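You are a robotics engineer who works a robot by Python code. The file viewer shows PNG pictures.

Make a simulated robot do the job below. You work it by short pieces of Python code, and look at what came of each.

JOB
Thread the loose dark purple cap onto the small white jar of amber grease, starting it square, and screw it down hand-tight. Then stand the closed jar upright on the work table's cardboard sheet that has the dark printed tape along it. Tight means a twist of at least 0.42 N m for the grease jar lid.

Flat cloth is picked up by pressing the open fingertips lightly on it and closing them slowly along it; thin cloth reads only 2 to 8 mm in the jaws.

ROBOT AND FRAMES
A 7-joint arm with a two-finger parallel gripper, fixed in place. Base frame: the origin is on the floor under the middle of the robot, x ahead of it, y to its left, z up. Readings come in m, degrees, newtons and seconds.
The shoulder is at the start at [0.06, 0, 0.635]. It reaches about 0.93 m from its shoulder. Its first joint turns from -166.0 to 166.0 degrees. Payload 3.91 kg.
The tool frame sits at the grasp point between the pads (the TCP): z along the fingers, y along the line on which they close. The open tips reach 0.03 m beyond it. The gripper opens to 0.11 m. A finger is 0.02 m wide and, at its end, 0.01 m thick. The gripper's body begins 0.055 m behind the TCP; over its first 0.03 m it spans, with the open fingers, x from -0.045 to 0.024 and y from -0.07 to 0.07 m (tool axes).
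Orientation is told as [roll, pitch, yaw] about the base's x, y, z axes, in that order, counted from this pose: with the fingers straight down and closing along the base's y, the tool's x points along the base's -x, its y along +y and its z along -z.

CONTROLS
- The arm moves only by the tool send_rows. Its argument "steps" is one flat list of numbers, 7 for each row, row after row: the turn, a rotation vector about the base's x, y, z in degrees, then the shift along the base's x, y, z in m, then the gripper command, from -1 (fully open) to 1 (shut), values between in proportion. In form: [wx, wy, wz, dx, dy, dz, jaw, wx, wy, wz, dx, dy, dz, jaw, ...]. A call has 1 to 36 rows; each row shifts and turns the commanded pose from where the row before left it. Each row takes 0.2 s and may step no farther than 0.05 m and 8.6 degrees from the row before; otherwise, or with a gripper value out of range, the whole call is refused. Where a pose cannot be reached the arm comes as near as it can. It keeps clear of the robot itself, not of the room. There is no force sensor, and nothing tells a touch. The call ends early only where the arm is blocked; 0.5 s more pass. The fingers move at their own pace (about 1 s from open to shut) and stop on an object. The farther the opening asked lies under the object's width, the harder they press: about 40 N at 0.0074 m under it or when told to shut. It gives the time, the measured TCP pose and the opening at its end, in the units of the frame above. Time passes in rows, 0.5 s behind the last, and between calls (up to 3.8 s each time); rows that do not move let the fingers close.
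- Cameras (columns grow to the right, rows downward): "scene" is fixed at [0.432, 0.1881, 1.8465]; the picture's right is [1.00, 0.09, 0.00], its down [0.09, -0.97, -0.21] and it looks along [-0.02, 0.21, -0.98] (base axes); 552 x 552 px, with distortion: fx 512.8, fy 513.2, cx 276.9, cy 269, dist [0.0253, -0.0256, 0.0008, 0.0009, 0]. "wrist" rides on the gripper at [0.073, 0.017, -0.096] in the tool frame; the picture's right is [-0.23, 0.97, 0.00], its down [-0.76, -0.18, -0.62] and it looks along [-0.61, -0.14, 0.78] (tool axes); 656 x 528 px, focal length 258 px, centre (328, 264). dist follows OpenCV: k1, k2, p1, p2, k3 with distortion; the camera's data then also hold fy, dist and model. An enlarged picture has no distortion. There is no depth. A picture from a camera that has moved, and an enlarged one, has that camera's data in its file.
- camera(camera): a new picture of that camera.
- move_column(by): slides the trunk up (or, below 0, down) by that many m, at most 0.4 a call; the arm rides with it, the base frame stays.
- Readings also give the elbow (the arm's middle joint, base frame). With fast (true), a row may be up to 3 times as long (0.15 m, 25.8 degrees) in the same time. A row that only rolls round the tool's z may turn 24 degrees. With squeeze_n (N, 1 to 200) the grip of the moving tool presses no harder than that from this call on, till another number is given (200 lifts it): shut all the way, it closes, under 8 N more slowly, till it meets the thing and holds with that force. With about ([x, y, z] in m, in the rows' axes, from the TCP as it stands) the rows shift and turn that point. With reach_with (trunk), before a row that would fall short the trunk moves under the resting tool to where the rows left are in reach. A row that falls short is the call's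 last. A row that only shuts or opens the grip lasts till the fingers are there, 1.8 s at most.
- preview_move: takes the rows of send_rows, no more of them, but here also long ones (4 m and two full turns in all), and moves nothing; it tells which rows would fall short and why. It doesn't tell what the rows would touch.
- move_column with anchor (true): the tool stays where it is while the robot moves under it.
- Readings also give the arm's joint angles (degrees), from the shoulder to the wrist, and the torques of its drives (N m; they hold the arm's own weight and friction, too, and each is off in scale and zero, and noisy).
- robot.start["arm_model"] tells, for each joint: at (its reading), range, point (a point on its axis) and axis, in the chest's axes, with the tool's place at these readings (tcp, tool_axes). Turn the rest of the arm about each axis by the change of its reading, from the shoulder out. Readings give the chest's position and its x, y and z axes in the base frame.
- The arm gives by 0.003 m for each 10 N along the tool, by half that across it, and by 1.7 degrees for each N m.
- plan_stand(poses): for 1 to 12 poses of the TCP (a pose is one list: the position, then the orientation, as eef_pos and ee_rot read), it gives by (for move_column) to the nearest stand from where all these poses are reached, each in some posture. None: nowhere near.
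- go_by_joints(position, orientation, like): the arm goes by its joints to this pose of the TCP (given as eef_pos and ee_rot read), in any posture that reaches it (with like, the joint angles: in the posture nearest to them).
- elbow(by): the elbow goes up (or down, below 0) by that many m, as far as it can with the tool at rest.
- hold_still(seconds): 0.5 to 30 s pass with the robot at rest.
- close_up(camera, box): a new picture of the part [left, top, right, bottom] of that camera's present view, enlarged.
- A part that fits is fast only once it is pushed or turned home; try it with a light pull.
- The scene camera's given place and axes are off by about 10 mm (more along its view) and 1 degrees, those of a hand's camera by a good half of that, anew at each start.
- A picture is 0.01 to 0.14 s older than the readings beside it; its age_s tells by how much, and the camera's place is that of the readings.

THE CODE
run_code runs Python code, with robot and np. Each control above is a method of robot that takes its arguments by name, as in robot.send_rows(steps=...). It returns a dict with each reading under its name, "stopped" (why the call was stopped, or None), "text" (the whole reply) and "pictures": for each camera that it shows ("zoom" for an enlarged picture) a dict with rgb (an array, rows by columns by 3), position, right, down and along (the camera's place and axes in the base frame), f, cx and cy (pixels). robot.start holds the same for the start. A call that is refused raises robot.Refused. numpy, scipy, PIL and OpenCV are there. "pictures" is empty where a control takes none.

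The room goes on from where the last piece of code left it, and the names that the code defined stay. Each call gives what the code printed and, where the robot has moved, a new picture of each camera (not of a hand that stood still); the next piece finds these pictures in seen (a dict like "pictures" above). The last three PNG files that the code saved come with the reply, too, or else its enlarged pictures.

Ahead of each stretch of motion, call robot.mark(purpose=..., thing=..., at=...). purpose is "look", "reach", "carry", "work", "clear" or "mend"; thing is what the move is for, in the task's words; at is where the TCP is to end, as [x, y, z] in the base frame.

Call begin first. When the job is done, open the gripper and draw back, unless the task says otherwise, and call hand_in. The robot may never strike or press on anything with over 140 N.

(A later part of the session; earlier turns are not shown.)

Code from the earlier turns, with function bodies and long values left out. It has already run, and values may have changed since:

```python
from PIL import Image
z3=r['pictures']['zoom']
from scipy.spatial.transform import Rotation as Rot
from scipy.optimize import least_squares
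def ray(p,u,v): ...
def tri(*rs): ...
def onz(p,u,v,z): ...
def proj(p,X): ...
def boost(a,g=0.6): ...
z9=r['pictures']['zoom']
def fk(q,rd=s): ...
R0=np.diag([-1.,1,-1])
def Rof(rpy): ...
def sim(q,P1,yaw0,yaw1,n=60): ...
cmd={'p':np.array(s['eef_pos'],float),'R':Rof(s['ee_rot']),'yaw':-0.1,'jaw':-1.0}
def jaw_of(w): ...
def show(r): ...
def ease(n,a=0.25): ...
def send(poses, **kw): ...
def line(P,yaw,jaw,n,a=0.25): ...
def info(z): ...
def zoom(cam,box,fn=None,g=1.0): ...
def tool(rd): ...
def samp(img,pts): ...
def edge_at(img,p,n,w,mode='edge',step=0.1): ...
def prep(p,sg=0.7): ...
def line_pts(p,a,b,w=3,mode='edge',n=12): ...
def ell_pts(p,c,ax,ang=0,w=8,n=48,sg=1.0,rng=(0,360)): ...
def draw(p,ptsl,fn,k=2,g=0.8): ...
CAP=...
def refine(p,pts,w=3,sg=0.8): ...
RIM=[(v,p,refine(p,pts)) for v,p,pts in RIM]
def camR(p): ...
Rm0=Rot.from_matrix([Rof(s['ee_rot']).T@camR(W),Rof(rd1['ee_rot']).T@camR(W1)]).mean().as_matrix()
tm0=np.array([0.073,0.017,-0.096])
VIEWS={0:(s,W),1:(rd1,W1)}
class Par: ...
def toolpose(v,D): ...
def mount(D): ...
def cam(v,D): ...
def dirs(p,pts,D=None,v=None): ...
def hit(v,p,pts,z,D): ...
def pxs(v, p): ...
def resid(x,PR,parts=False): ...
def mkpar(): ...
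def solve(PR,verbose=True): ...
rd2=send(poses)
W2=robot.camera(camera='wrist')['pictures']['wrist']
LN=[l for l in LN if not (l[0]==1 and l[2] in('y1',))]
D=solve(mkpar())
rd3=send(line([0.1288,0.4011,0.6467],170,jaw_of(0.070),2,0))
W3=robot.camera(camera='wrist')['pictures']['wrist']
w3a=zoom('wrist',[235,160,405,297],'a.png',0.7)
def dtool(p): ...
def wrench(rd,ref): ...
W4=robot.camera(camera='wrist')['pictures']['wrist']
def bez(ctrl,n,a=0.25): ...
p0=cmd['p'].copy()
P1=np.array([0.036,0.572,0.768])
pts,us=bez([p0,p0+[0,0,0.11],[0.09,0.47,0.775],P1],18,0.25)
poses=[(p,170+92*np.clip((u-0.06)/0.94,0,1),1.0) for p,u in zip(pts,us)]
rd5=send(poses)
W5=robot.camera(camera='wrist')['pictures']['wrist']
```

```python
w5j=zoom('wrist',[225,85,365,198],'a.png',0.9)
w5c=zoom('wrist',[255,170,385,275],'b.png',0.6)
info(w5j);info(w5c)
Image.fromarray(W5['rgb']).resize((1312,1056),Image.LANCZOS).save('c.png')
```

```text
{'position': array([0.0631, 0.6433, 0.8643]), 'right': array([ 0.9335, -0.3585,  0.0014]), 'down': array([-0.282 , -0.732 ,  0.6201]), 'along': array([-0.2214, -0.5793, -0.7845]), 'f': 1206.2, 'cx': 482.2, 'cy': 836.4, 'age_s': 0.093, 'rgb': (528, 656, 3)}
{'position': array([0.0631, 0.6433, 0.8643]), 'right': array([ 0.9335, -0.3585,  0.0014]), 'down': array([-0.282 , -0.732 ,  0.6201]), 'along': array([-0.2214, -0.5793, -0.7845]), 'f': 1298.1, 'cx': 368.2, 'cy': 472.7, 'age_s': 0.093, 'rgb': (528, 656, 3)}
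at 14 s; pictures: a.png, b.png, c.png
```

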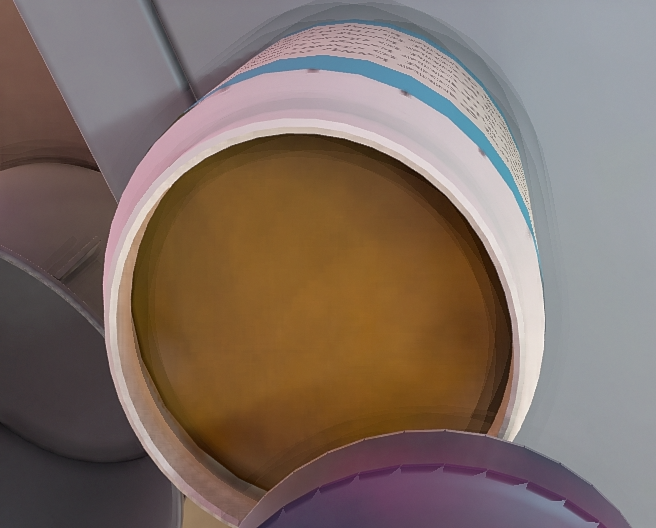

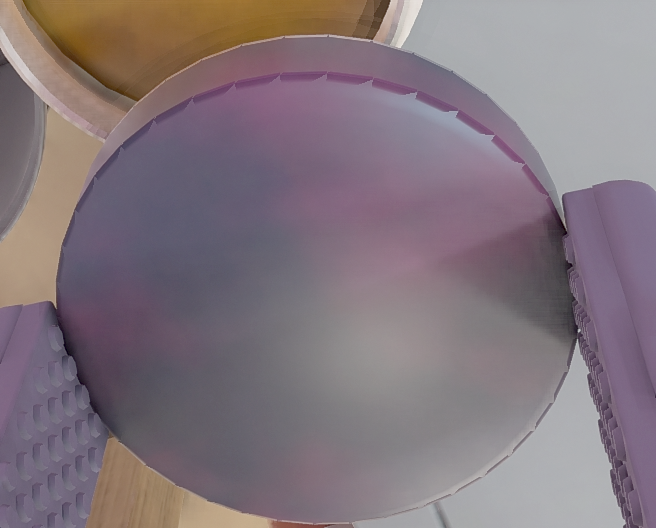

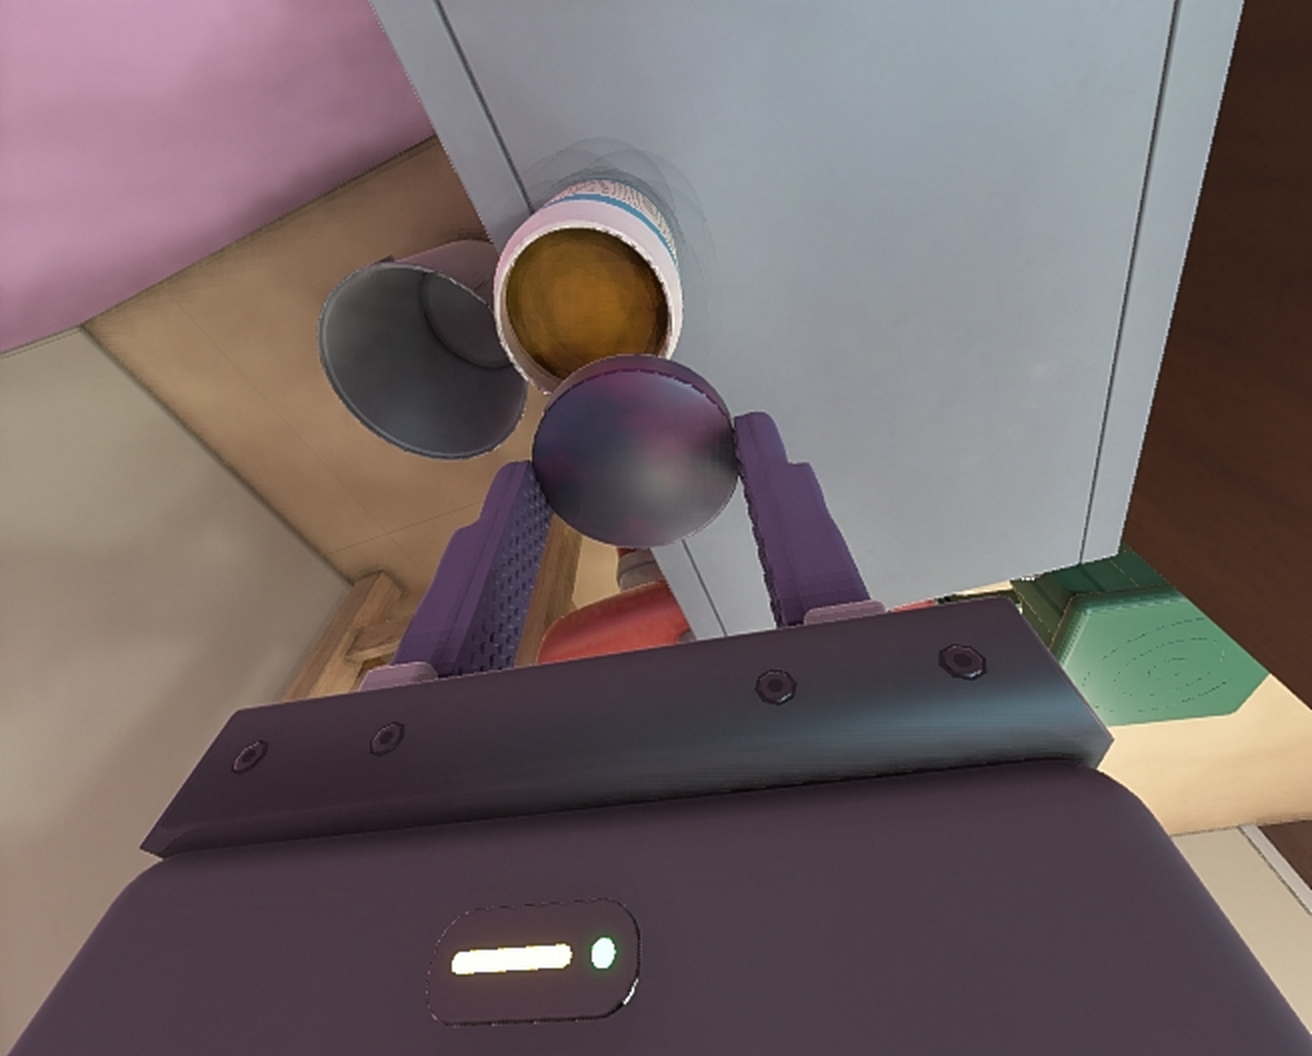

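```python
VIEWS[5]=(rd5,W5);VIEWS[3]=(rd3,W3)
CAP.append((3,w3a,ell_pts(w3a,(324,263),(201,176),-3,8)))
for nm,a,b,m in [('g0',(218,0),(264,102),'dark'),('x0',(186,0),(245,120),'edge'),('g1',(588,0),(541,280),'dark'),('x1',(621,0),(560,272),'edge'),('y0',(450,301),(500,290),'edge'),('g0',(342,272),(360,316),'dark')]:
    LN.append((5,W5,nm,line_pts(W5,a,b,2.5,m)))
def open_refine(p,pts,w=3,sg=0.8):
    img=prep(p,sg);pts=np.array(pts,float);out=[]
    for i,q in enumerate(pts):
        t=pts[min(i+1,len(pts)-1)]-pts[max(i-1,0)];t/=np.linalg.norm(t);out.append(edge_at(img,q,np.array([-t[1],t[0]]),w))
    return np.array(out)+0.5
# outer edge of the rim, predicted then refined
def circ(c,r,z,angs): a=np.radians(angs);return np.c_[c[0]+r*np.cos(a),c[1]+r*np.sin(a),np.full(len(a),z)]
def projD(v,p,X,D):
    o,R=cam(v,D);Y=(np.atleast_2d(X)-o)@R;k=p['f']*(1+(D['sf'] if v=='s' else D['wf']))
    return np.c_[p['cx']+k*Y[:,0]/Y[:,2],p['cy']+k*Y[:,1]/Y[:,2]]
pred=projD(5,w5j,circ(D['jar'],D['jr'],D['jz'],np.arange(0,360,10)),D)
outer=open_refine(w5j,[(220,522),(180,491),(145,447),(121,395),(110,335),(113,280),(131,222),(163,173),(205,140),(250,122),(300,118),(350,125),(400,146),(450,185),(490,238),(514,295),(522,350),(516,405)],4)
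inner=open_refine(w5j,[(172,183),(205,155),(245,138),(295,133),(345,139),(395,160),(440,195),(478,243),(502,295),(512,345)],4)
draw(w5j,[pred,outer,inner],'a.png',2,1.3)
skirt=open_refine(w5c,[(108,137),(140,100),(185,69),(235,47),(285,37),(335,36),(385,44),(440,64),(490,97),(530,143),(555,190)],4)
topfar=open_refine(w5c,[(57,290),(62,250),(75,208),(125,448),(165,478),(215,503),(265,517),(385,520),(440,502),(490,471),(530,430),(560,385)],4)
topnear=np.array([(118,148),(153,121),(192,100),(234,85),(280,75),(327,73),(373,79),(416,92),(458,111),(494,135),(525,163)],float)
draw(w5c,[skirt,topfar,topnear],'b.png',2,0.6);
```

```text
at 14 s; pictures: a.png, b.png
```

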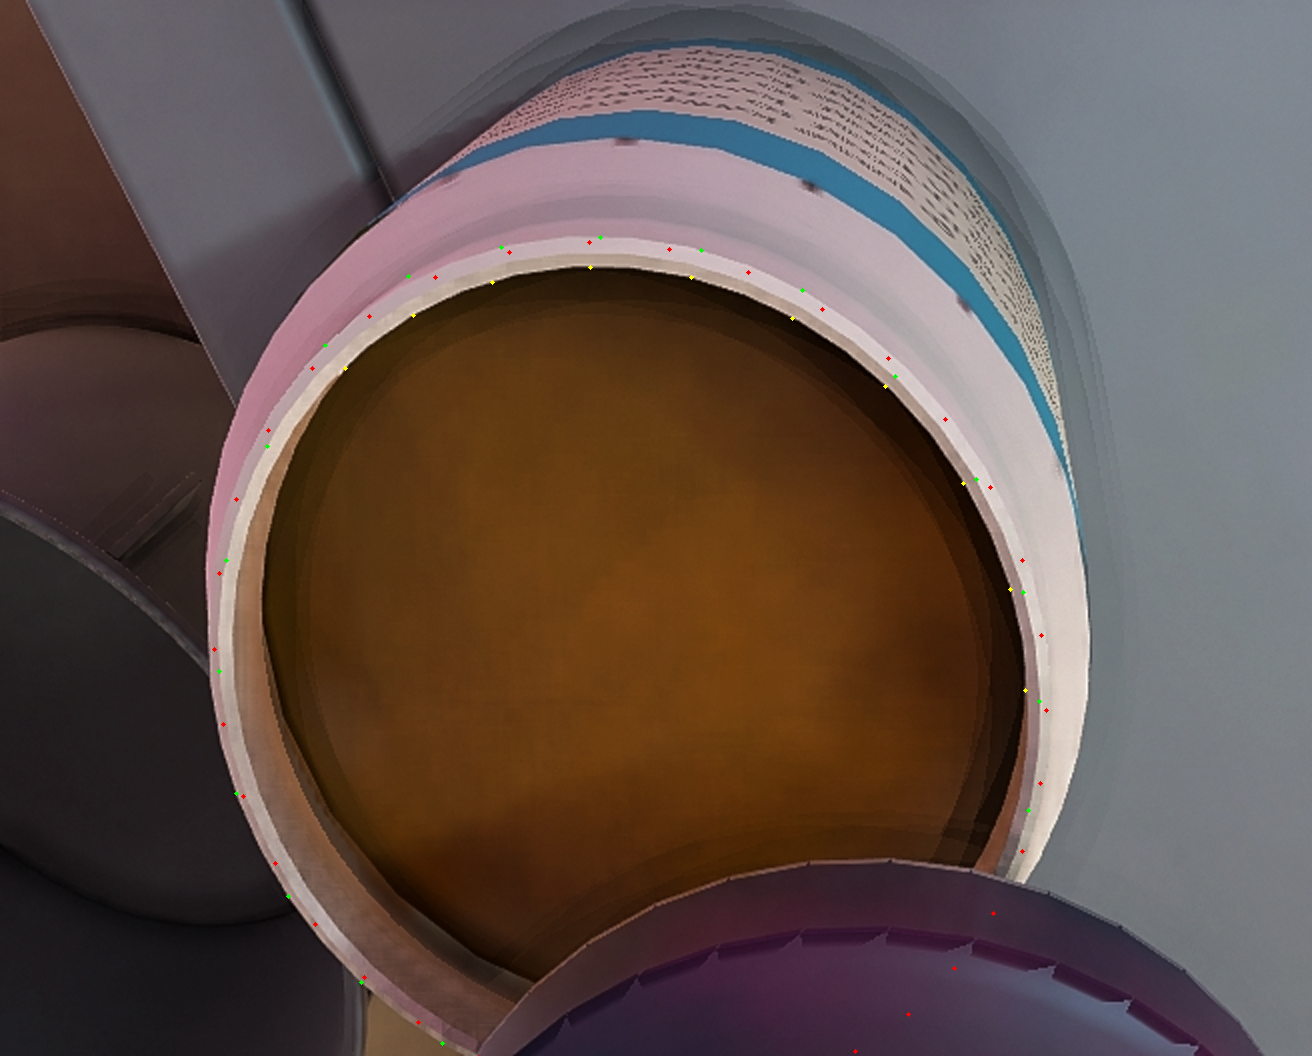

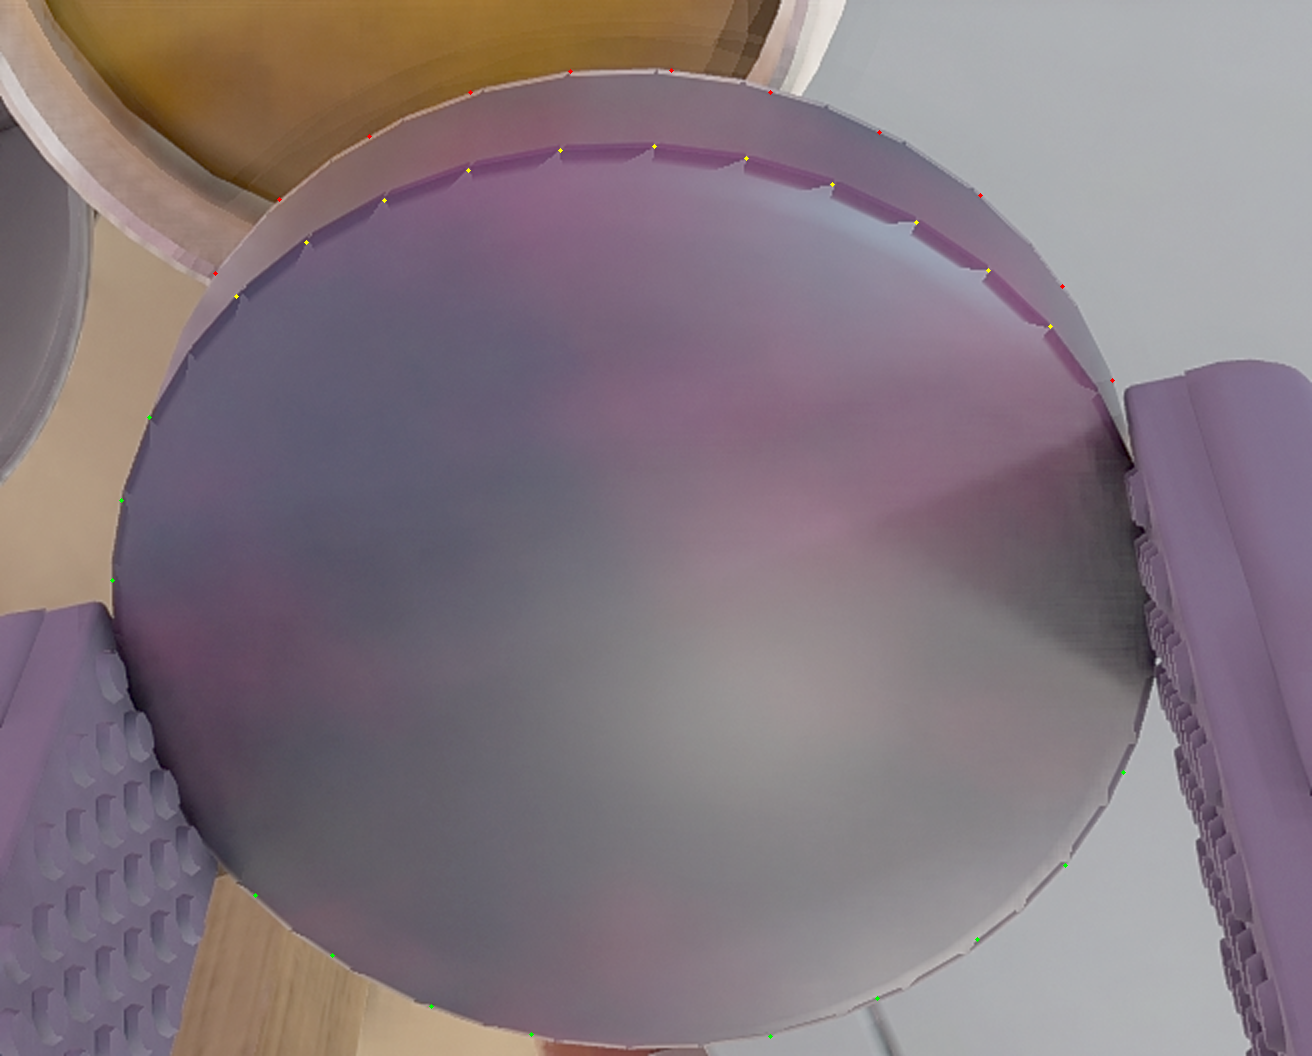

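```python
RIM.append((5,w5j,np.delete(outer,[13],0)))
D=solve(mkpar())
for v in VIEWS: print(v,toolpose(v,D)[0],VIEWS[v][0]['eef_pos'],np.degrees(Rot.from_matrix(toolpose(v,D)[1]@R0.T).as_euler('xyz')))
def fitcap(p,top,sk,D,x0=(0,0,0.0277,0,0,0.011)):
    t,M=mount(D)
    def f(x):
        n=np.array([x[3],x[4],1.]);n/=np.linalg.norm(n);out=[]
        for pts,h in ((top,0),(sk,x[5])):
            if len(pts)==0: continue
            c=x[:3]+n*h;d=dirs(p,pts,D,0)@M.T;X=t+d*(((c-t)@n)/(d@n))[:,None]
            out+=list(np.linalg.norm(X-c,axis=1)-D['cr'])
        return np.array(out)*1000
    o=least_squares(f,np.array(x0,float),loss='soft_l1',f_scale=0.15,x_scale=0.001)
    return o.x,np.sqrt(np.mean(o.fun**2))
xc,e=fitcap(w5c,np.vstack([topfar,topnear]),skirt,D);print('cap in tool',xc,np.degrees(xc[3:5]),e)
P,R=toolpose(5,D);print('jar rim in tool',R.T@(np.r_[D['jar'],D['jz']]-P))
# jar profile from the scene close-up: top of label, bottom of label
for nm,pts in dict(labeltop=[(150,342),(180,354),(220,357),(260,352),(300,337),(335,312),(362,278),(376,240),(377,200)],base=[(240,447),(280,463),(320,466),(360,458),(400,440),(435,408),(455,365),(458,325)]).items():
    def f(x): return 1000*(np.linalg.norm(hit('s',z9,np.array(pts,float),x[0],D)[0][:,:2]-D['jar'],axis=1)-x[1])
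    o=least_squares(f,[0.68,0.03]);print(nm,o.x,np.round(o.fun,2))
```

```text
mt [ 0.0043  0.006  -0.0035] +- [0.0007 0.0004 0.0012]
mr [-0.0036  0.001  -0.0024] +- [0.0016 0.002  0.0024]
st [-0.0056  0.0005  0.0029] +- [0.0072 0.0078 0.0057]
sr [-0.0022  0.0006  0.0027] +- [0.006  0.0057 0.0033]
wf 0.0002 +- 0.0025
sf -0.0002 +- 0.0029
vp0 [-0.0005 -0.0002 -0.0004] +- [0.0007 0.0005 0.0006]
vr0 [ 0.0007  0.0006 -0.0007] +- [0.0018 0.0018 0.0017]
vp1 [ 0.001   0.0007 -0.0002] +- [0.0005 0.0004 0.0004]
vr1 [ 0.0002 -0.0001  0.0003] +- [0.0019 0.0018 0.0019]
vp2 [-0.0004  0.0003 -0.0001] +- [0.0005 0.0004 0.0004]
vr2 [-0.0001  0.0004 -0.0002] +- [0.0018 0.0018 0.002 ]
vp5 [-0.0003 -0.0003  0.0003] +- [0.0005 0.0006 0.0005]
vr5 [-0.0001  0.0005 -0.0008] +- [0.0018 0.0018 0.0019]
vp3 [ 0.0007 -0.0002  0.0004] +- [0.0005 0.0004 0.0004]
vr3 [-0.0004 -0.0001  0.    ] +- [0.0019 0.0019 0.0021]
zt 0.6189 +- 0.0011
x0 -0.0094 +- 0.0015
x1 0.2696 +- 0.0015
g0 0.012 +- 0.0014
g1 0.2481 +- 0.0015
y0 0.3344 +- 0.0006
y1 0.7351 +- 0.0013
cyaw -0.0002 +- 0.0028
ch 0.0022 +- 0.0002
cr 0.0301 +- 0.0001
jz 0.7082 +- 0.0011
jr 0.0265 +- 0.0001
cap [0.1298 0.4023] +- [0.0006 0.0004]
jar [0.0329 0.6094] +- [0.0006 0.0006]
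fa 0.0098 +- 0.0002
fd 0.0007 +- 0.0004
fz 0.0301 +- 0.0007
{'prior': 0.45, 'L0_0_y0': 0.41, 'L1_0_x0': 0.14, 'L2_0_x0': 0.04, 'L3_0_y1': 0.86, 'L4_0_x1': 0.21, 'L5_0_g0': 0.23, 'L6_0_g0': 0.18, 'L7_0_g1': 0.25, 'L8_1_x1': 0.02, 'L9_1_g1': 0.11, 'L10_1_y0': 0.17, 'L11_1_g0': 1.2, 'L12_s_y0': 0.16, 'L13_s_x0': 0.13, 'L14_s_x1': 0.15, 'L15_s_g0': 0.08, 'L16_s_g1': 0.16, 'L17_s_y1': 0.52, 'L18_2_g1': 0.08, 'L19_2_y0': 0.28, 'L20_5_g0': 0.1, 'L21_5_x0': 0.18, 'L22_5_g1': 0.03, 'L23_5_x1': 0.02, 'L24_5_y0': 0.31, 'L25_5_g0': 0.2, 'cap0': 0.56, 'cap1': 0.72, 'caps': 0.44, 'cap2': 0.81, 'cap3': 0.75, 'rim0': 1.06, 'rims': 1.04, 'rim5': 2.8, 'fing': 0.68}
0 [-0.0475  0.4079  0.9359] [-0.047, 0.4056, 0.9357] [-0.0059 -0.0502 -0.082 ]
1 [0.1355 0.4001 0.6941] [0.1352, 0.3976, 0.694] [  0.1317  -0.0127 170.0592]
2 [0.1308 0.4022 0.6505] [0.1312, 0.3993, 0.6498] [ -0.0447  -0.0661 169.9999]
5 [0.0362 0.5734 0.7683] [0.037, 0.5722, 0.7683] [  0.1418   0.2282 -97.9985]
3 [0.1296 0.4028 0.65  ] [0.1297, 0.4006, 0.6498] [  0.086   -0.0294 170.017 ]
cap in tool [ 0.0002 -0.0002  0.0289  0.0031  0.0015  0.0107] [0.1805 0.0838] 0.10267934727521463
jar rim in tool [ 0.035  -0.0084  0.0602]
labeltop [0.6992 0.0324] [ 0.38  0.44 -0.09 -0.14 -0.    0.13  0.17 -0.14 -0.76]
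base [0.6253 0.0314] [ 0.24  0.03 -0.2  -0.36  0.09  0.45  0.13 -0.37]
at 14 s; pictures: none, as the robot has not moved
```

```python
robot.mark(purpose='carry',thing='dark purple cap',at=[0.0325,0.6081,0.738])
p0=cmd['p'].copy();P1=np.array([0.0325,0.6081,0.7505])
pts,us=bez([p0,[P1[0],P1[1],0.768],P1],7,0.4)
rd6=send([(p,262+4*u,1.0) for p,u in zip(pts,us)]);print(rd6['text'])
W6=robot.camera(camera='wrist')['pictures']['wrist']
w6a=zoom('wrist',[230,130,410,290],'a.png',0.8)
s6=zoom('scene',[90,150,180,240],'b.png',0.8)
print(dtool(W6));info(w6a)
```

```text
clock 15.7
  eef_pos [0.0317, 0.6074, 0.7508]
  ee_rot [-0.1, 0.1, -93.8]
  width 0.0576
  joint angles [-73.1, 43.3, 46.4, 49.8, -30.0, 95.9, -159.3]
  joint torques [0.23, -23.28, 3.44, -7.4, 0.05, -0.14, 0.02]
  stopped None
  cmd [0.0325 0.6081 0.7505] 266.0  meas-cmd mm [-0.8 -0.7  0.3] rot err [0.11 0.09 0.2 ]
clock: 15.7
eef_pos: [0.0317, 0.6074, 0.7508]
ee_rot: [-0.1, 0.1, -93.8]
width: 0.0576
joint angles: [-73.1, 43.3, 46.4, 49.8, -30.0, 95.9, -159.3]
joint torques: [0.23, -23.28, 3.44, -7.4, 0.05, -0.14, 0.02]
elbow: [0.1142, 0.2726, 0.8912]
joints allow a turn about the tool's z of: [350.0, -20.0]
trunk travel left (down, up): [-0.19, 0.0]
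chest position: [-0.0012, 0.0031, 0.6343]
chest axes: [[1.0, 0.0, 0.0002], [0.0, 1.0, -0.0048], [-0.0002, 0.0048, 1.0]]
[0.0308 0.609  0.7506]
{'position': array([0.0529, 0.6805, 0.8467]), 'right': array([ 0.9569, -0.2903, -0.0036]), 'down': array([-0.225 , -0.7496,  0.6226]), 'along': array([-0.1835, -0.5949, -0.7826]), 'f': 851.9, 'cx': 354.4, 'cy': 442.2, 'age_s': 0.066, 'rgb': (528, 656, 3)}
at 16 s; pictures: scene, wrist, a.png, b.png
```

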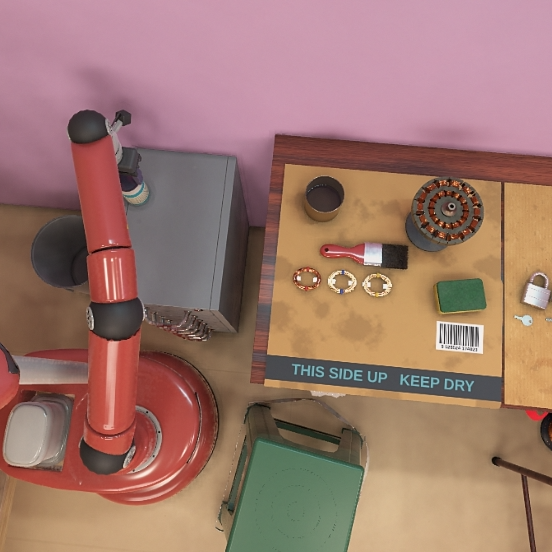

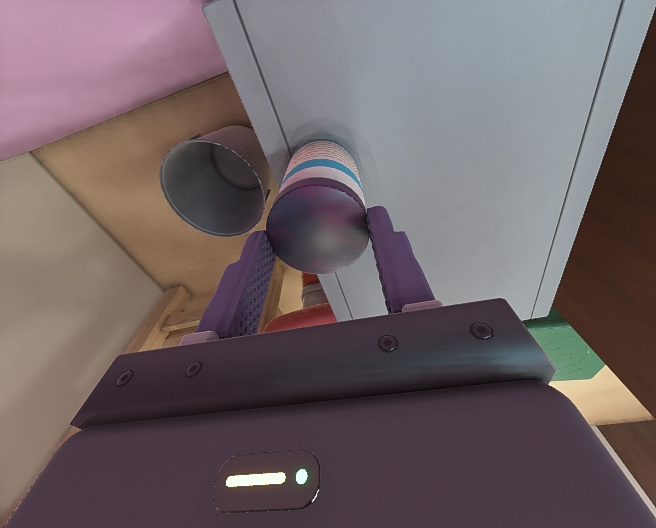

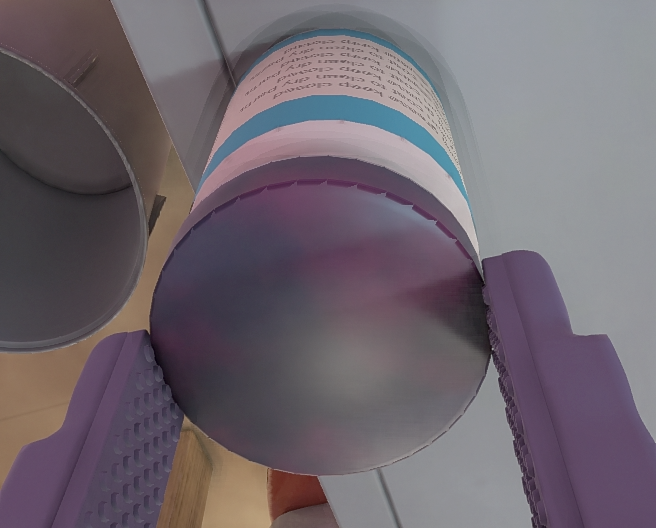

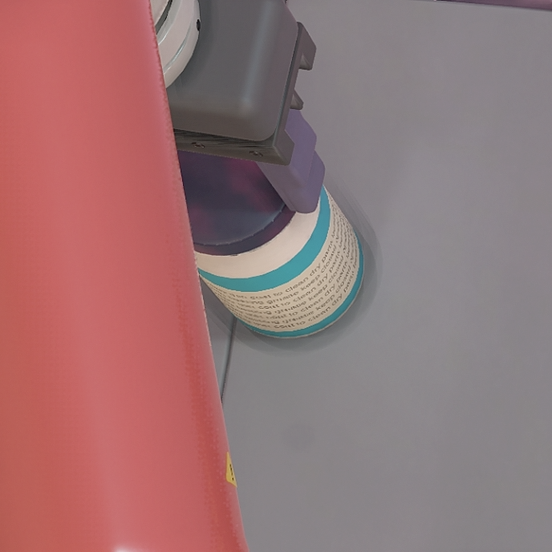

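```python
VIEWS[6]=(rd6,W6)
for nm,a,b,m in [('g0',(236,0),(288,148),'dark'),('x0',(204,8),(274,180),'edge'),('g1',(623,0),(536,312),'dark'),('x1',(655,8),(549,312),'edge')]:
    LN.append((6,W6,nm,line_pts(W6,a,b,2.5,m)))
def teal_edge(p,pts,w=5,sg=0.8):
    # edge on the red-minus-blue channel
    q=dict(p);a=p['rgb'].astype(float);g=(a[...,0]-0.5*(a[...,1]+a[...,2]));q['rgb']=np.dstack([g,g,g]);return open_refine(q,pts,w,sg)
LAB=[('s',z9,teal_edge(z9,[(150,342),(180,354),(220,357),(260,352),(300,337),(335,312),(362,278),(376,240),(377,200)])),
     (0,z3,teal_edge(z3,[(255,358),(250,330),(256,295),(275,262),(305,230),(340,207),(380,196),(415,196)])),
     (5,w5j,teal_edge(w5j,[(235,85),(270,75),(335,71),(370,78),(430,107),(460,132),(500,175),(520,208)],4)),
     (6,w6a,teal_edge(w6a,[(205,185),(230,153),(260,132),(290,122),(320,120),(355,124),(390,137),(420,157),(445,182),(460,206)]))]
def labres(D):
    out={}
    for v,p,pts in LAB:
        a,t=hit(v,p,pts,D['lz'],D);out['lab%s'%v]=(np.linalg.norm(a[:,:2]-D['jar'],axis=1)-D['lr'])/np.hypot(t*pxs(v,p)*1.5,0.00015)
    return out
EXTRA=[labres]
def mk2():
    PR=mkpar();PR.add('lz',0.695,1);PR.add('lr',0.032,1);return PR
D=solve(mk2())
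for v in VIEWS: print(v,toolpose(v,D)[0],VIEWS[v][0]['eef_pos'],np.degrees(Rot.from_matrix(toolpose(v,D)[1]@R0.T).as_euler('xyz')))
P,R=toolpose(6,D);print('jar rim - cap centre (base)',np.r_[D['jar'],D['jz']]-(P+R@xc[:3]))
draw(w6a,[LAB[-1][2],projD(6,w6a,circ(D['jar'],D['lr'],D['lz'],np.arange(0,180,10)),D)],'a.png',2,1.0);
```

```text
mt [ 0.0041  0.0058 -0.0034] +- [0.0007 0.0004 0.0012]
mr [-0.004   0.002  -0.0038] +- [0.0015 0.0019 0.0024]
st [-0.0059  0.0001  0.0021] +- [0.0071 0.0077 0.0057]
sr [-0.0013  0.0004  0.0044] +- [0.006  0.0057 0.0033]
wf -0.0003 +- 0.0025
sf -0.0001 +- 0.0029
vp0 [-0.0005 -0.0003 -0.0005] +- [0.0007 0.0006 0.0007]
vr0 [-0.0001  0.0004 -0.0006] +- [0.0017 0.0018 0.0016]
vp1 [ 0.0007  0.0007 -0.0002] +- [0.0005 0.0004 0.0004]
vr1 [0.0002 0.0002 0.0005] +- [0.0019 0.0018 0.0019]
vp2 [-0.0006  0.0002 -0.0002] +- [0.0005 0.0004 0.0004]
vr2 [-0.      0.0005 -0.0002] +- [0.0018 0.0019 0.002 ]
vp5 [-0.001  -0.0007  0.0003] +- [0.0007 0.0005 0.0004]
vr5 [ 0.0001  0.0006 -0.0008] +- [0.0017 0.0017 0.0018]
vp3 [ 0.0004 -0.0002  0.0003] +- [0.0005 0.0004 0.0004]
vr3 [-0.0003 -0.      0.    ] +- [0.0019 0.0019 0.0021]
vp6 [0.001  0.0003 0.0002] +- [0.0007 0.0005 0.0005]
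vr6 [ 0.0005 -0.0008  0.0004] +- [0.002  0.0018 0.0019]
zt 0.6188 +- 0.0011
x0 -0.009 +- 0.0014
x1 0.2699 +- 0.0015
g0 0.0125 +- 0.0014
g1 0.2485 +- 0.0014
y0 0.3342 +- 0.0006
y1 0.7348 +- 0.0013
cyaw 0.0015 +- 0.0028
ch 0.0022 +- 0.0002
cr 0.0301 +- 0.0001
jz 0.7082 +- 0.0011
jr 0.0265 +- 0.0001
cap [0.1295 0.4023] +- [0.0006 0.0004]
jar [0.0322 0.609 ] +- [0.0007 0.0006]
fa 0.0098 +- 0.0002
fd 0.0006 +- 0.0004
fz 0.0301 +- 0.0007
lz 0.6916 +- 0.0011
lr 0.0299 +- 0.0002
{'prior': 0.51, 'L0_0_y0': 0.41, 'L1_0_x0': 0.12, 'L2_0_x0': 0.04, 'L3_0_y1': 0.84, 'L4_0_x1': 0.22, 'L5_0_g0': 0.23, 'L6_0_g0': 0.16, 'L7_0_g1': 0.29, 'L8_1_x1': 0.07, 'L9_1_g1': 0.11, 'L10_1_y0': 0.17, 'L11_1_g0': 1.18, 'L12_s_y0': 0.16, 'L13_s_x0': 0.14, 'L14_s_x1': 0.16, 'L15_s_g0': 0.09, 'L16_s_g1': 0.13, 'L17_s_y1': 0.51, 'L18_2_g1': 0.07, 'L19_2_y0': 0.28, 'L20_5_g0': 0.03, 'L21_5_x0': 0.17, 'L22_5_g1': 0.08, 'L23_5_x1': 0.05, 'L24_5_y0': 0.31, 'L25_5_g0': 0.13, 'L26_6_g0': 0.12, 'L27_6_x0': 0.24, 'L28_6_g1': 0.2, 'L29_6_x1': 0.14, 'cap0': 0.56, 'cap1': 0.72, 'caps': 0.43, 'cap2': 0.81, 'cap3': 0.74, 'rim0': 1.18, 'rims': 1.05, 'rim5': 2.72, 'fing': 0.65, 'labs': 0.8, 'lab0': 0.41, 'lab5': 0.77, 'lab6': 0.33}
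0 [-0.0475  0.4078  0.9358] [-0.047, 0.4056, 0.9357] [-0.0489 -0.0654 -0.079 ]
1 [0.1352 0.4002 0.694 ] [0.1352, 0.3976, 0.694] [  0.1343  -0.0281 170.0697]
2 [0.1306 0.4021 0.6504] [0.1312, 0.3993, 0.6498] [ -0.047   -0.0743 170.0039]
5 [0.0355 0.5731 0.7683] [0.037, 0.5722, 0.7683] [  0.132    0.2406 -97.9978]
3 [0.1294 0.4028 0.65  ] [0.1297, 0.4006, 0.6498] [  0.0828  -0.035  170.017 ]
6 [0.0318 0.6093 0.7508] [0.0317, 0.6074, 0.7508] [ -0.1053   0.1645 -93.7937]
jar rim - cap centre (base) [ 0.0006 -0.0006 -0.0137]
at 16 s; pictures: a.png
```

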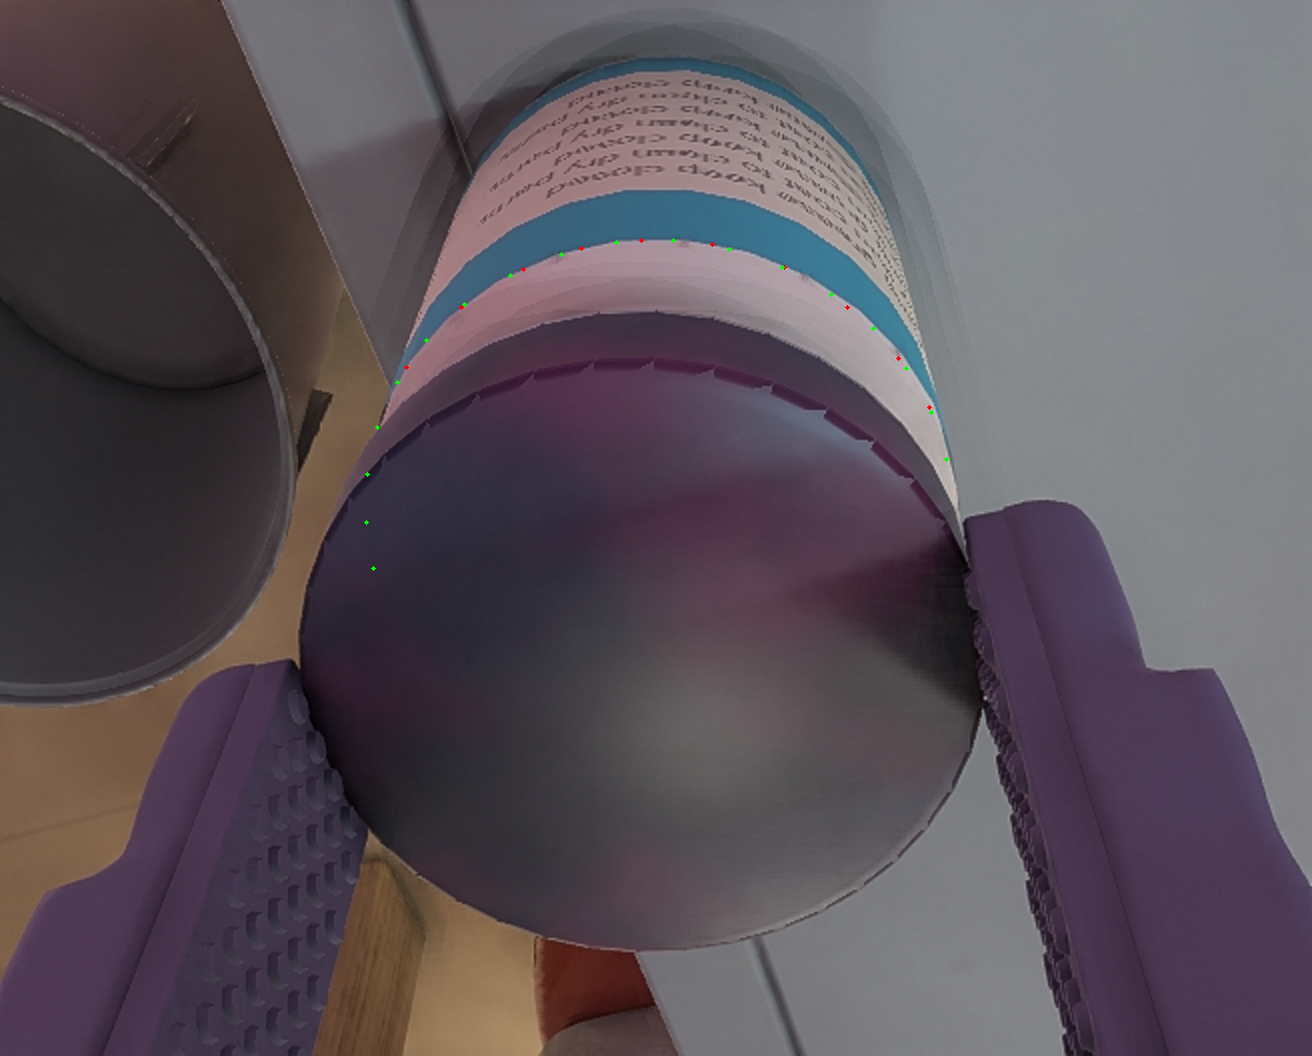

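```python
robot.mark(purpose='carry',thing='dark purple cap',at=[0.0329,0.6077,0.737])
p0=cmd['p'].copy();P1=np.array([0.0329,0.6077,0.7368])
poses=[(p0+(P1-p0)*np.array([min(1,3*u),min(1,3*u),u]),266,1.0) for u in (0.25,0.55,0.8,0.93,1.0)]
rd7=send(poses)
W7=robot.camera(camera='wrist')['pictures']['wrist']
w7a=zoom('wrist',[230,130,410,290],'a.png',0.8)
s7=zoom('scene',[105,160,165,220],'b.png',0.8)
print(dtool(W7));print(wrench(rd7,rd6))
```

```text
clock 16.9
  eef_pos [0.0337, 0.6074, 0.7417]
  ee_rot [0.0, 0.2, -93.8]
  width 0.0576
  joint angles [-72.3, 43.1, 46.4, 52.2, -29.8, 93.9, -158.9]
  joint torques [1.11, -18.73, 2.27, -3.93, 0.29, -0.11, 0.06]
  stopped None
  cmd [0.0329 0.6077 0.7368] 266  meas-cmd mm [ 0.8 -0.3  4.9] rot err [ 0.2  -0.01  0.2 ]
[0.0328 0.6082 0.7414]
(array([ 0.88,  4.55, -1.17,  3.47,  0.24,  0.03,  0.04]), array([-0.0004, -0.5675,  0.1431, -0.2975,  0.    , -0.0013,  0.    ]))
at 17 s; pictures: scene, wrist, a.png, b.png
```

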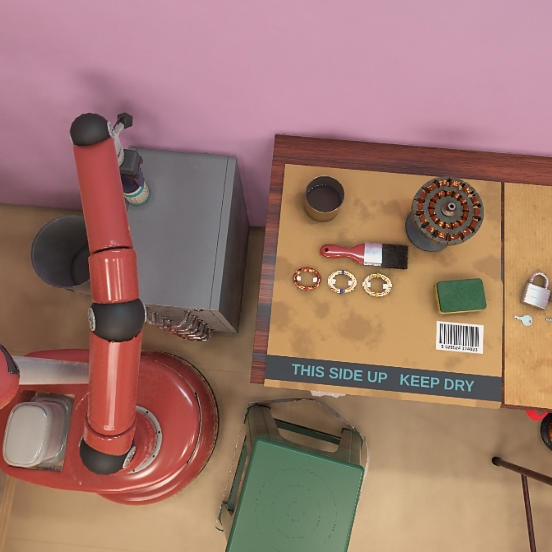

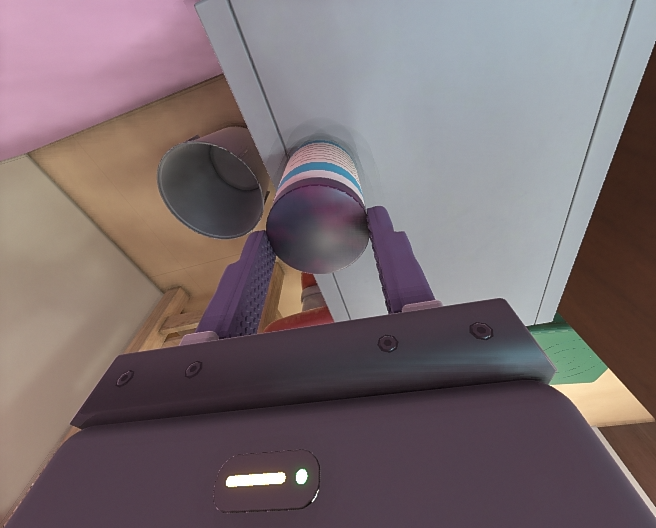

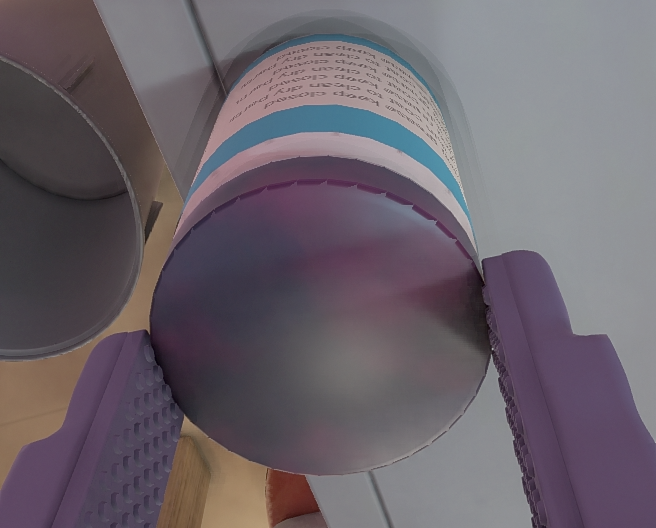

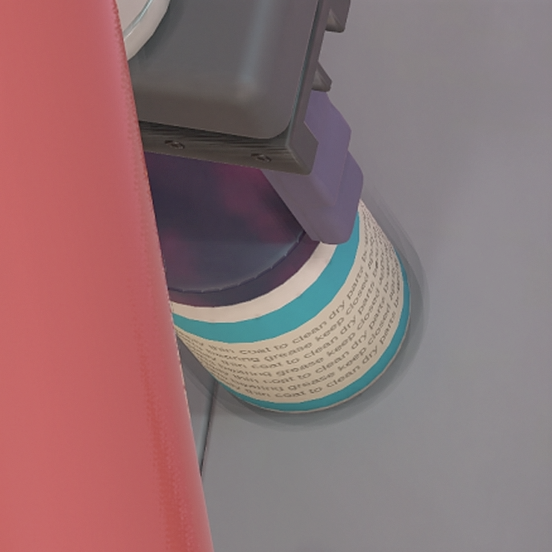

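```python
robot.mark(purpose='work',thing='dark purple cap on the grease jar',at=[0.0327,0.6078,0.735])
rd8=send(line([0.0326,0.6078,0.7348],86,1.0,24,0.1));print(rd8['text'])
W8=robot.camera(camera='wrist')['pictures']['wrist']
w8a=zoom('wrist',[230,130,410,290],'a.png',0.8)
s8=zoom('scene',[105,160,165,220],'b.png',0.8)
print(dtool(W8));print(wrench(rd8,rd6))
def unwrap(v,p,c=None,angs=np.arange(-130,40,0.25),zs=np.arange(0.692,0.62,-0.00025),r=0.0299):
    c=D['jar'] if c is None else c
    A,Z=np.meshgrid(np.radians(angs),zs)
    X=np.c_[(c[0]+r*np.cos(A)).ravel(),(c[1]+r*np.sin(A)).ravel(),Z.ravel()]
    uv=projD(v,p,X,D)-0.5
    return samp(p['rgb'].astype(float),uv).reshape(len(zs),len(angs),3).astype(np.uint8)
Image.fromarray(np.vstack([unwrap('s',q) for q in (z9,s7,s8)])).save('c.png')
```

```text
clock 22.0
  eef_pos [0.033, 0.6074, 0.7397]
  ee_rot [0.0, 0.0, 86.3]
  width 0.0576
  joint angles [-86.0, 38.1, 13.8, 52.1, -8.5, 90.4, 10.5]
  joint torques [0.39, -17.04, 1.53, -5.2, 0.47, -0.43, 0.15]
  stopped None
  cmd [0.0326 0.6078 0.7348] 86.0  meas-cmd mm [ 0.4 -0.4  4.9] rot err [0.  0.  0.3]
clock: 22.0
eef_pos: [0.033, 0.6074, 0.7397]
ee_rot: [0.0, 0.0, 86.3]
width: 0.0576
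joint angles: [-86.0, 38.1, 13.8, 52.1, -8.5, 90.4, 10.5]
joint torques: [0.39, -17.04, 1.53, -5.2, 0.47, -0.43, 0.15]
elbow: [0.0677, 0.2592, 0.9039]
joints allow a turn about the tool's z of: [170.0, -200.0]
trunk travel left (down, up): [-0.19, 0.0]
chest position: [0.0003, 0.0019, 0.6355]
chest axes: [[1.0, -0.0001, 0.0004], [0.0001, 1.0, -0.0035], [-0.0004, 0.0035, 1.0]]
[0.0333 0.6092 0.741 ]
(array([ 0.16,  6.24, -1.91,  2.2 ,  0.42, -0.29,  0.13]), array([-0.0003, -0.601 ,  0.0424, -0.3421, -0.0001, -0.0007, -0.    ]))
at 22 s; pictures: scene, wrist, a.png, b.png, c.png
```

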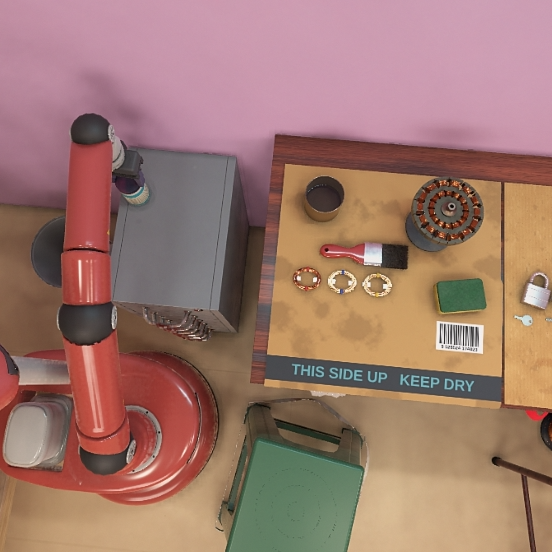

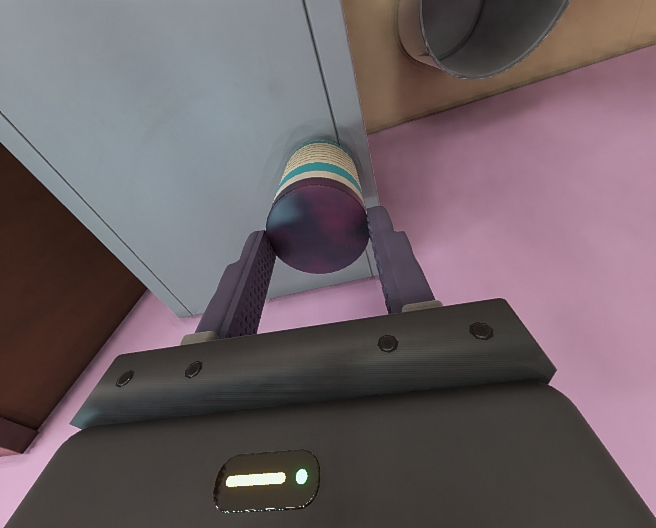

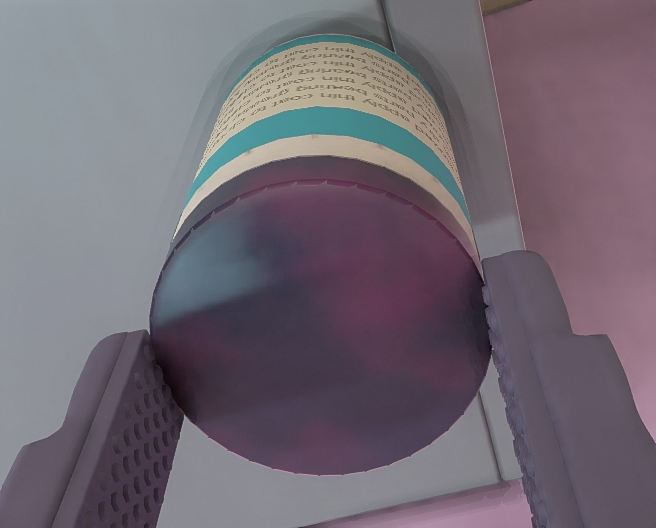

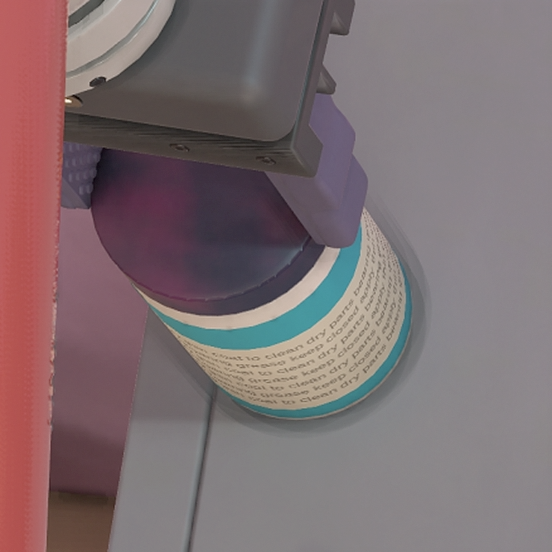

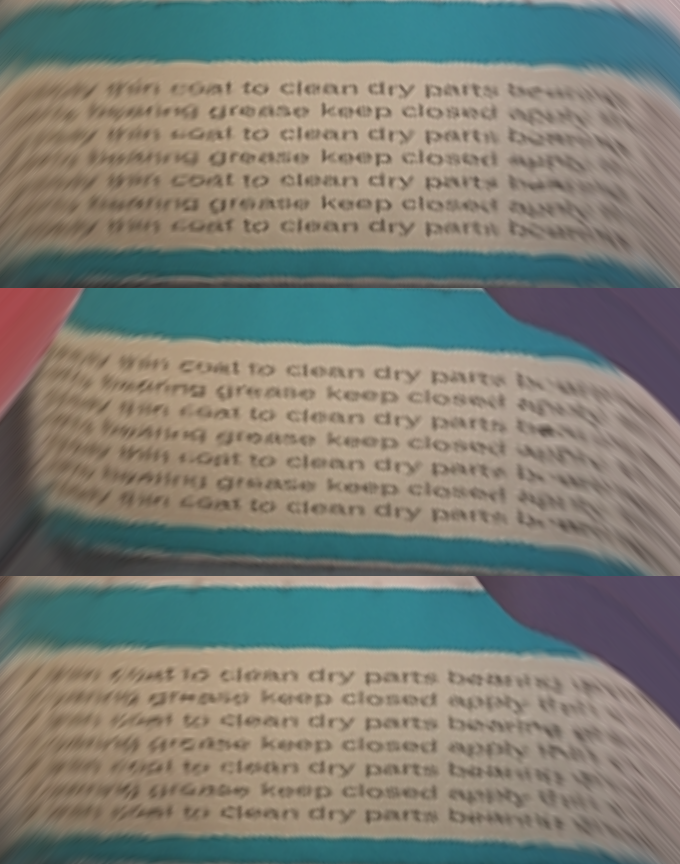

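```python
for q in (z9,s6,s7,s8): print(q['f'],q['cx'],q['cy'],q['position'],q['along'])
def tealpts(v,p,c,z,angs,r=0.0299,w=9):
    uv=projD(v,p,circ(c,r,z,angs),D)-0.5
    return teal_edge(p,uv,w)
# label edges z: top of upper band, bottom of upper band, top of lower band
ZL=[D['lz'],0.692-62*0.00025,0.692-250*0.00025]
def jarfit(v,p,angs,c0=None,w=8,zoff=0):
    c0=D['jar'] if c0 is None else c0;res=[]
    for z in ZL:
        c=np.array(c0,float)
        for it in range(2):
            pts=tealpts(v,p,c,z+zoff,angs,w=w if it==0 else 4);X=hit(v,p,pts,z+zoff,D)[0][:,:2]
            o=least_squares(lambda c:1000*(np.linalg.norm(X-c,axis=1)-0.0299),c,loss='soft_l1',f_scale=0.15,x_scale=0.001);c=o.x
        res.append(np.r_[1000*(c-D['jar']),np.sqrt(np.mean(o.fun**2))])
    return np.round(np.array(res),2)
for nm,q in (('z9',z9),('s6',s6),('s7',s7),('s8',s8)): print(nm,jarfit('s',q,np.arange(-100,-5,5)).tolist())
Image.fromarray(np.vstack([unwrap('s',q) for q in (z9,s6,s7,s8)])).save('c.png')
Image.fromarray(np.hstack([s7['rgb'],s8['rgb']])).resize((1656,828),Image.LANCZOS).save('b.png')
```

```text
5670.3 1864.8 1170.1 [0.432  0.1881 1.8465] [-0.019   0.2097 -0.9776]
3150.7 1146.4 729.7 [0.432  0.1881 1.8465] [-0.019   0.2097 -0.9776]
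4730.4 1583.3 1003.4 [0.432  0.1881 1.8465] [-0.019   0.2097 -0.9776]
4730.4 1583.3 1003.4 [0.432  0.1881 1.8465] [-0.019   0.2097 -0.9776]
z9 [[-0.11, 0.16, 0.07], [-0.02, 0.11, 0.07], [0.08, 0.12, 0.07]]
s6 [[-0.21, 0.28, 0.06], [-0.17, 0.26, 0.06], [-0.09, 0.29, 0.06]]
s7 [[0.13, 1.09, 0.18], [0.2, 1.07, 0.06], [0.26, 1.12, 0.06]]
s8 [[0.98, -0.66, 0.06], [1.04, -0.71, 0.05], [1.13, -0.7, 0.05]]
at 22 s; pictures: c.png, b.png
```

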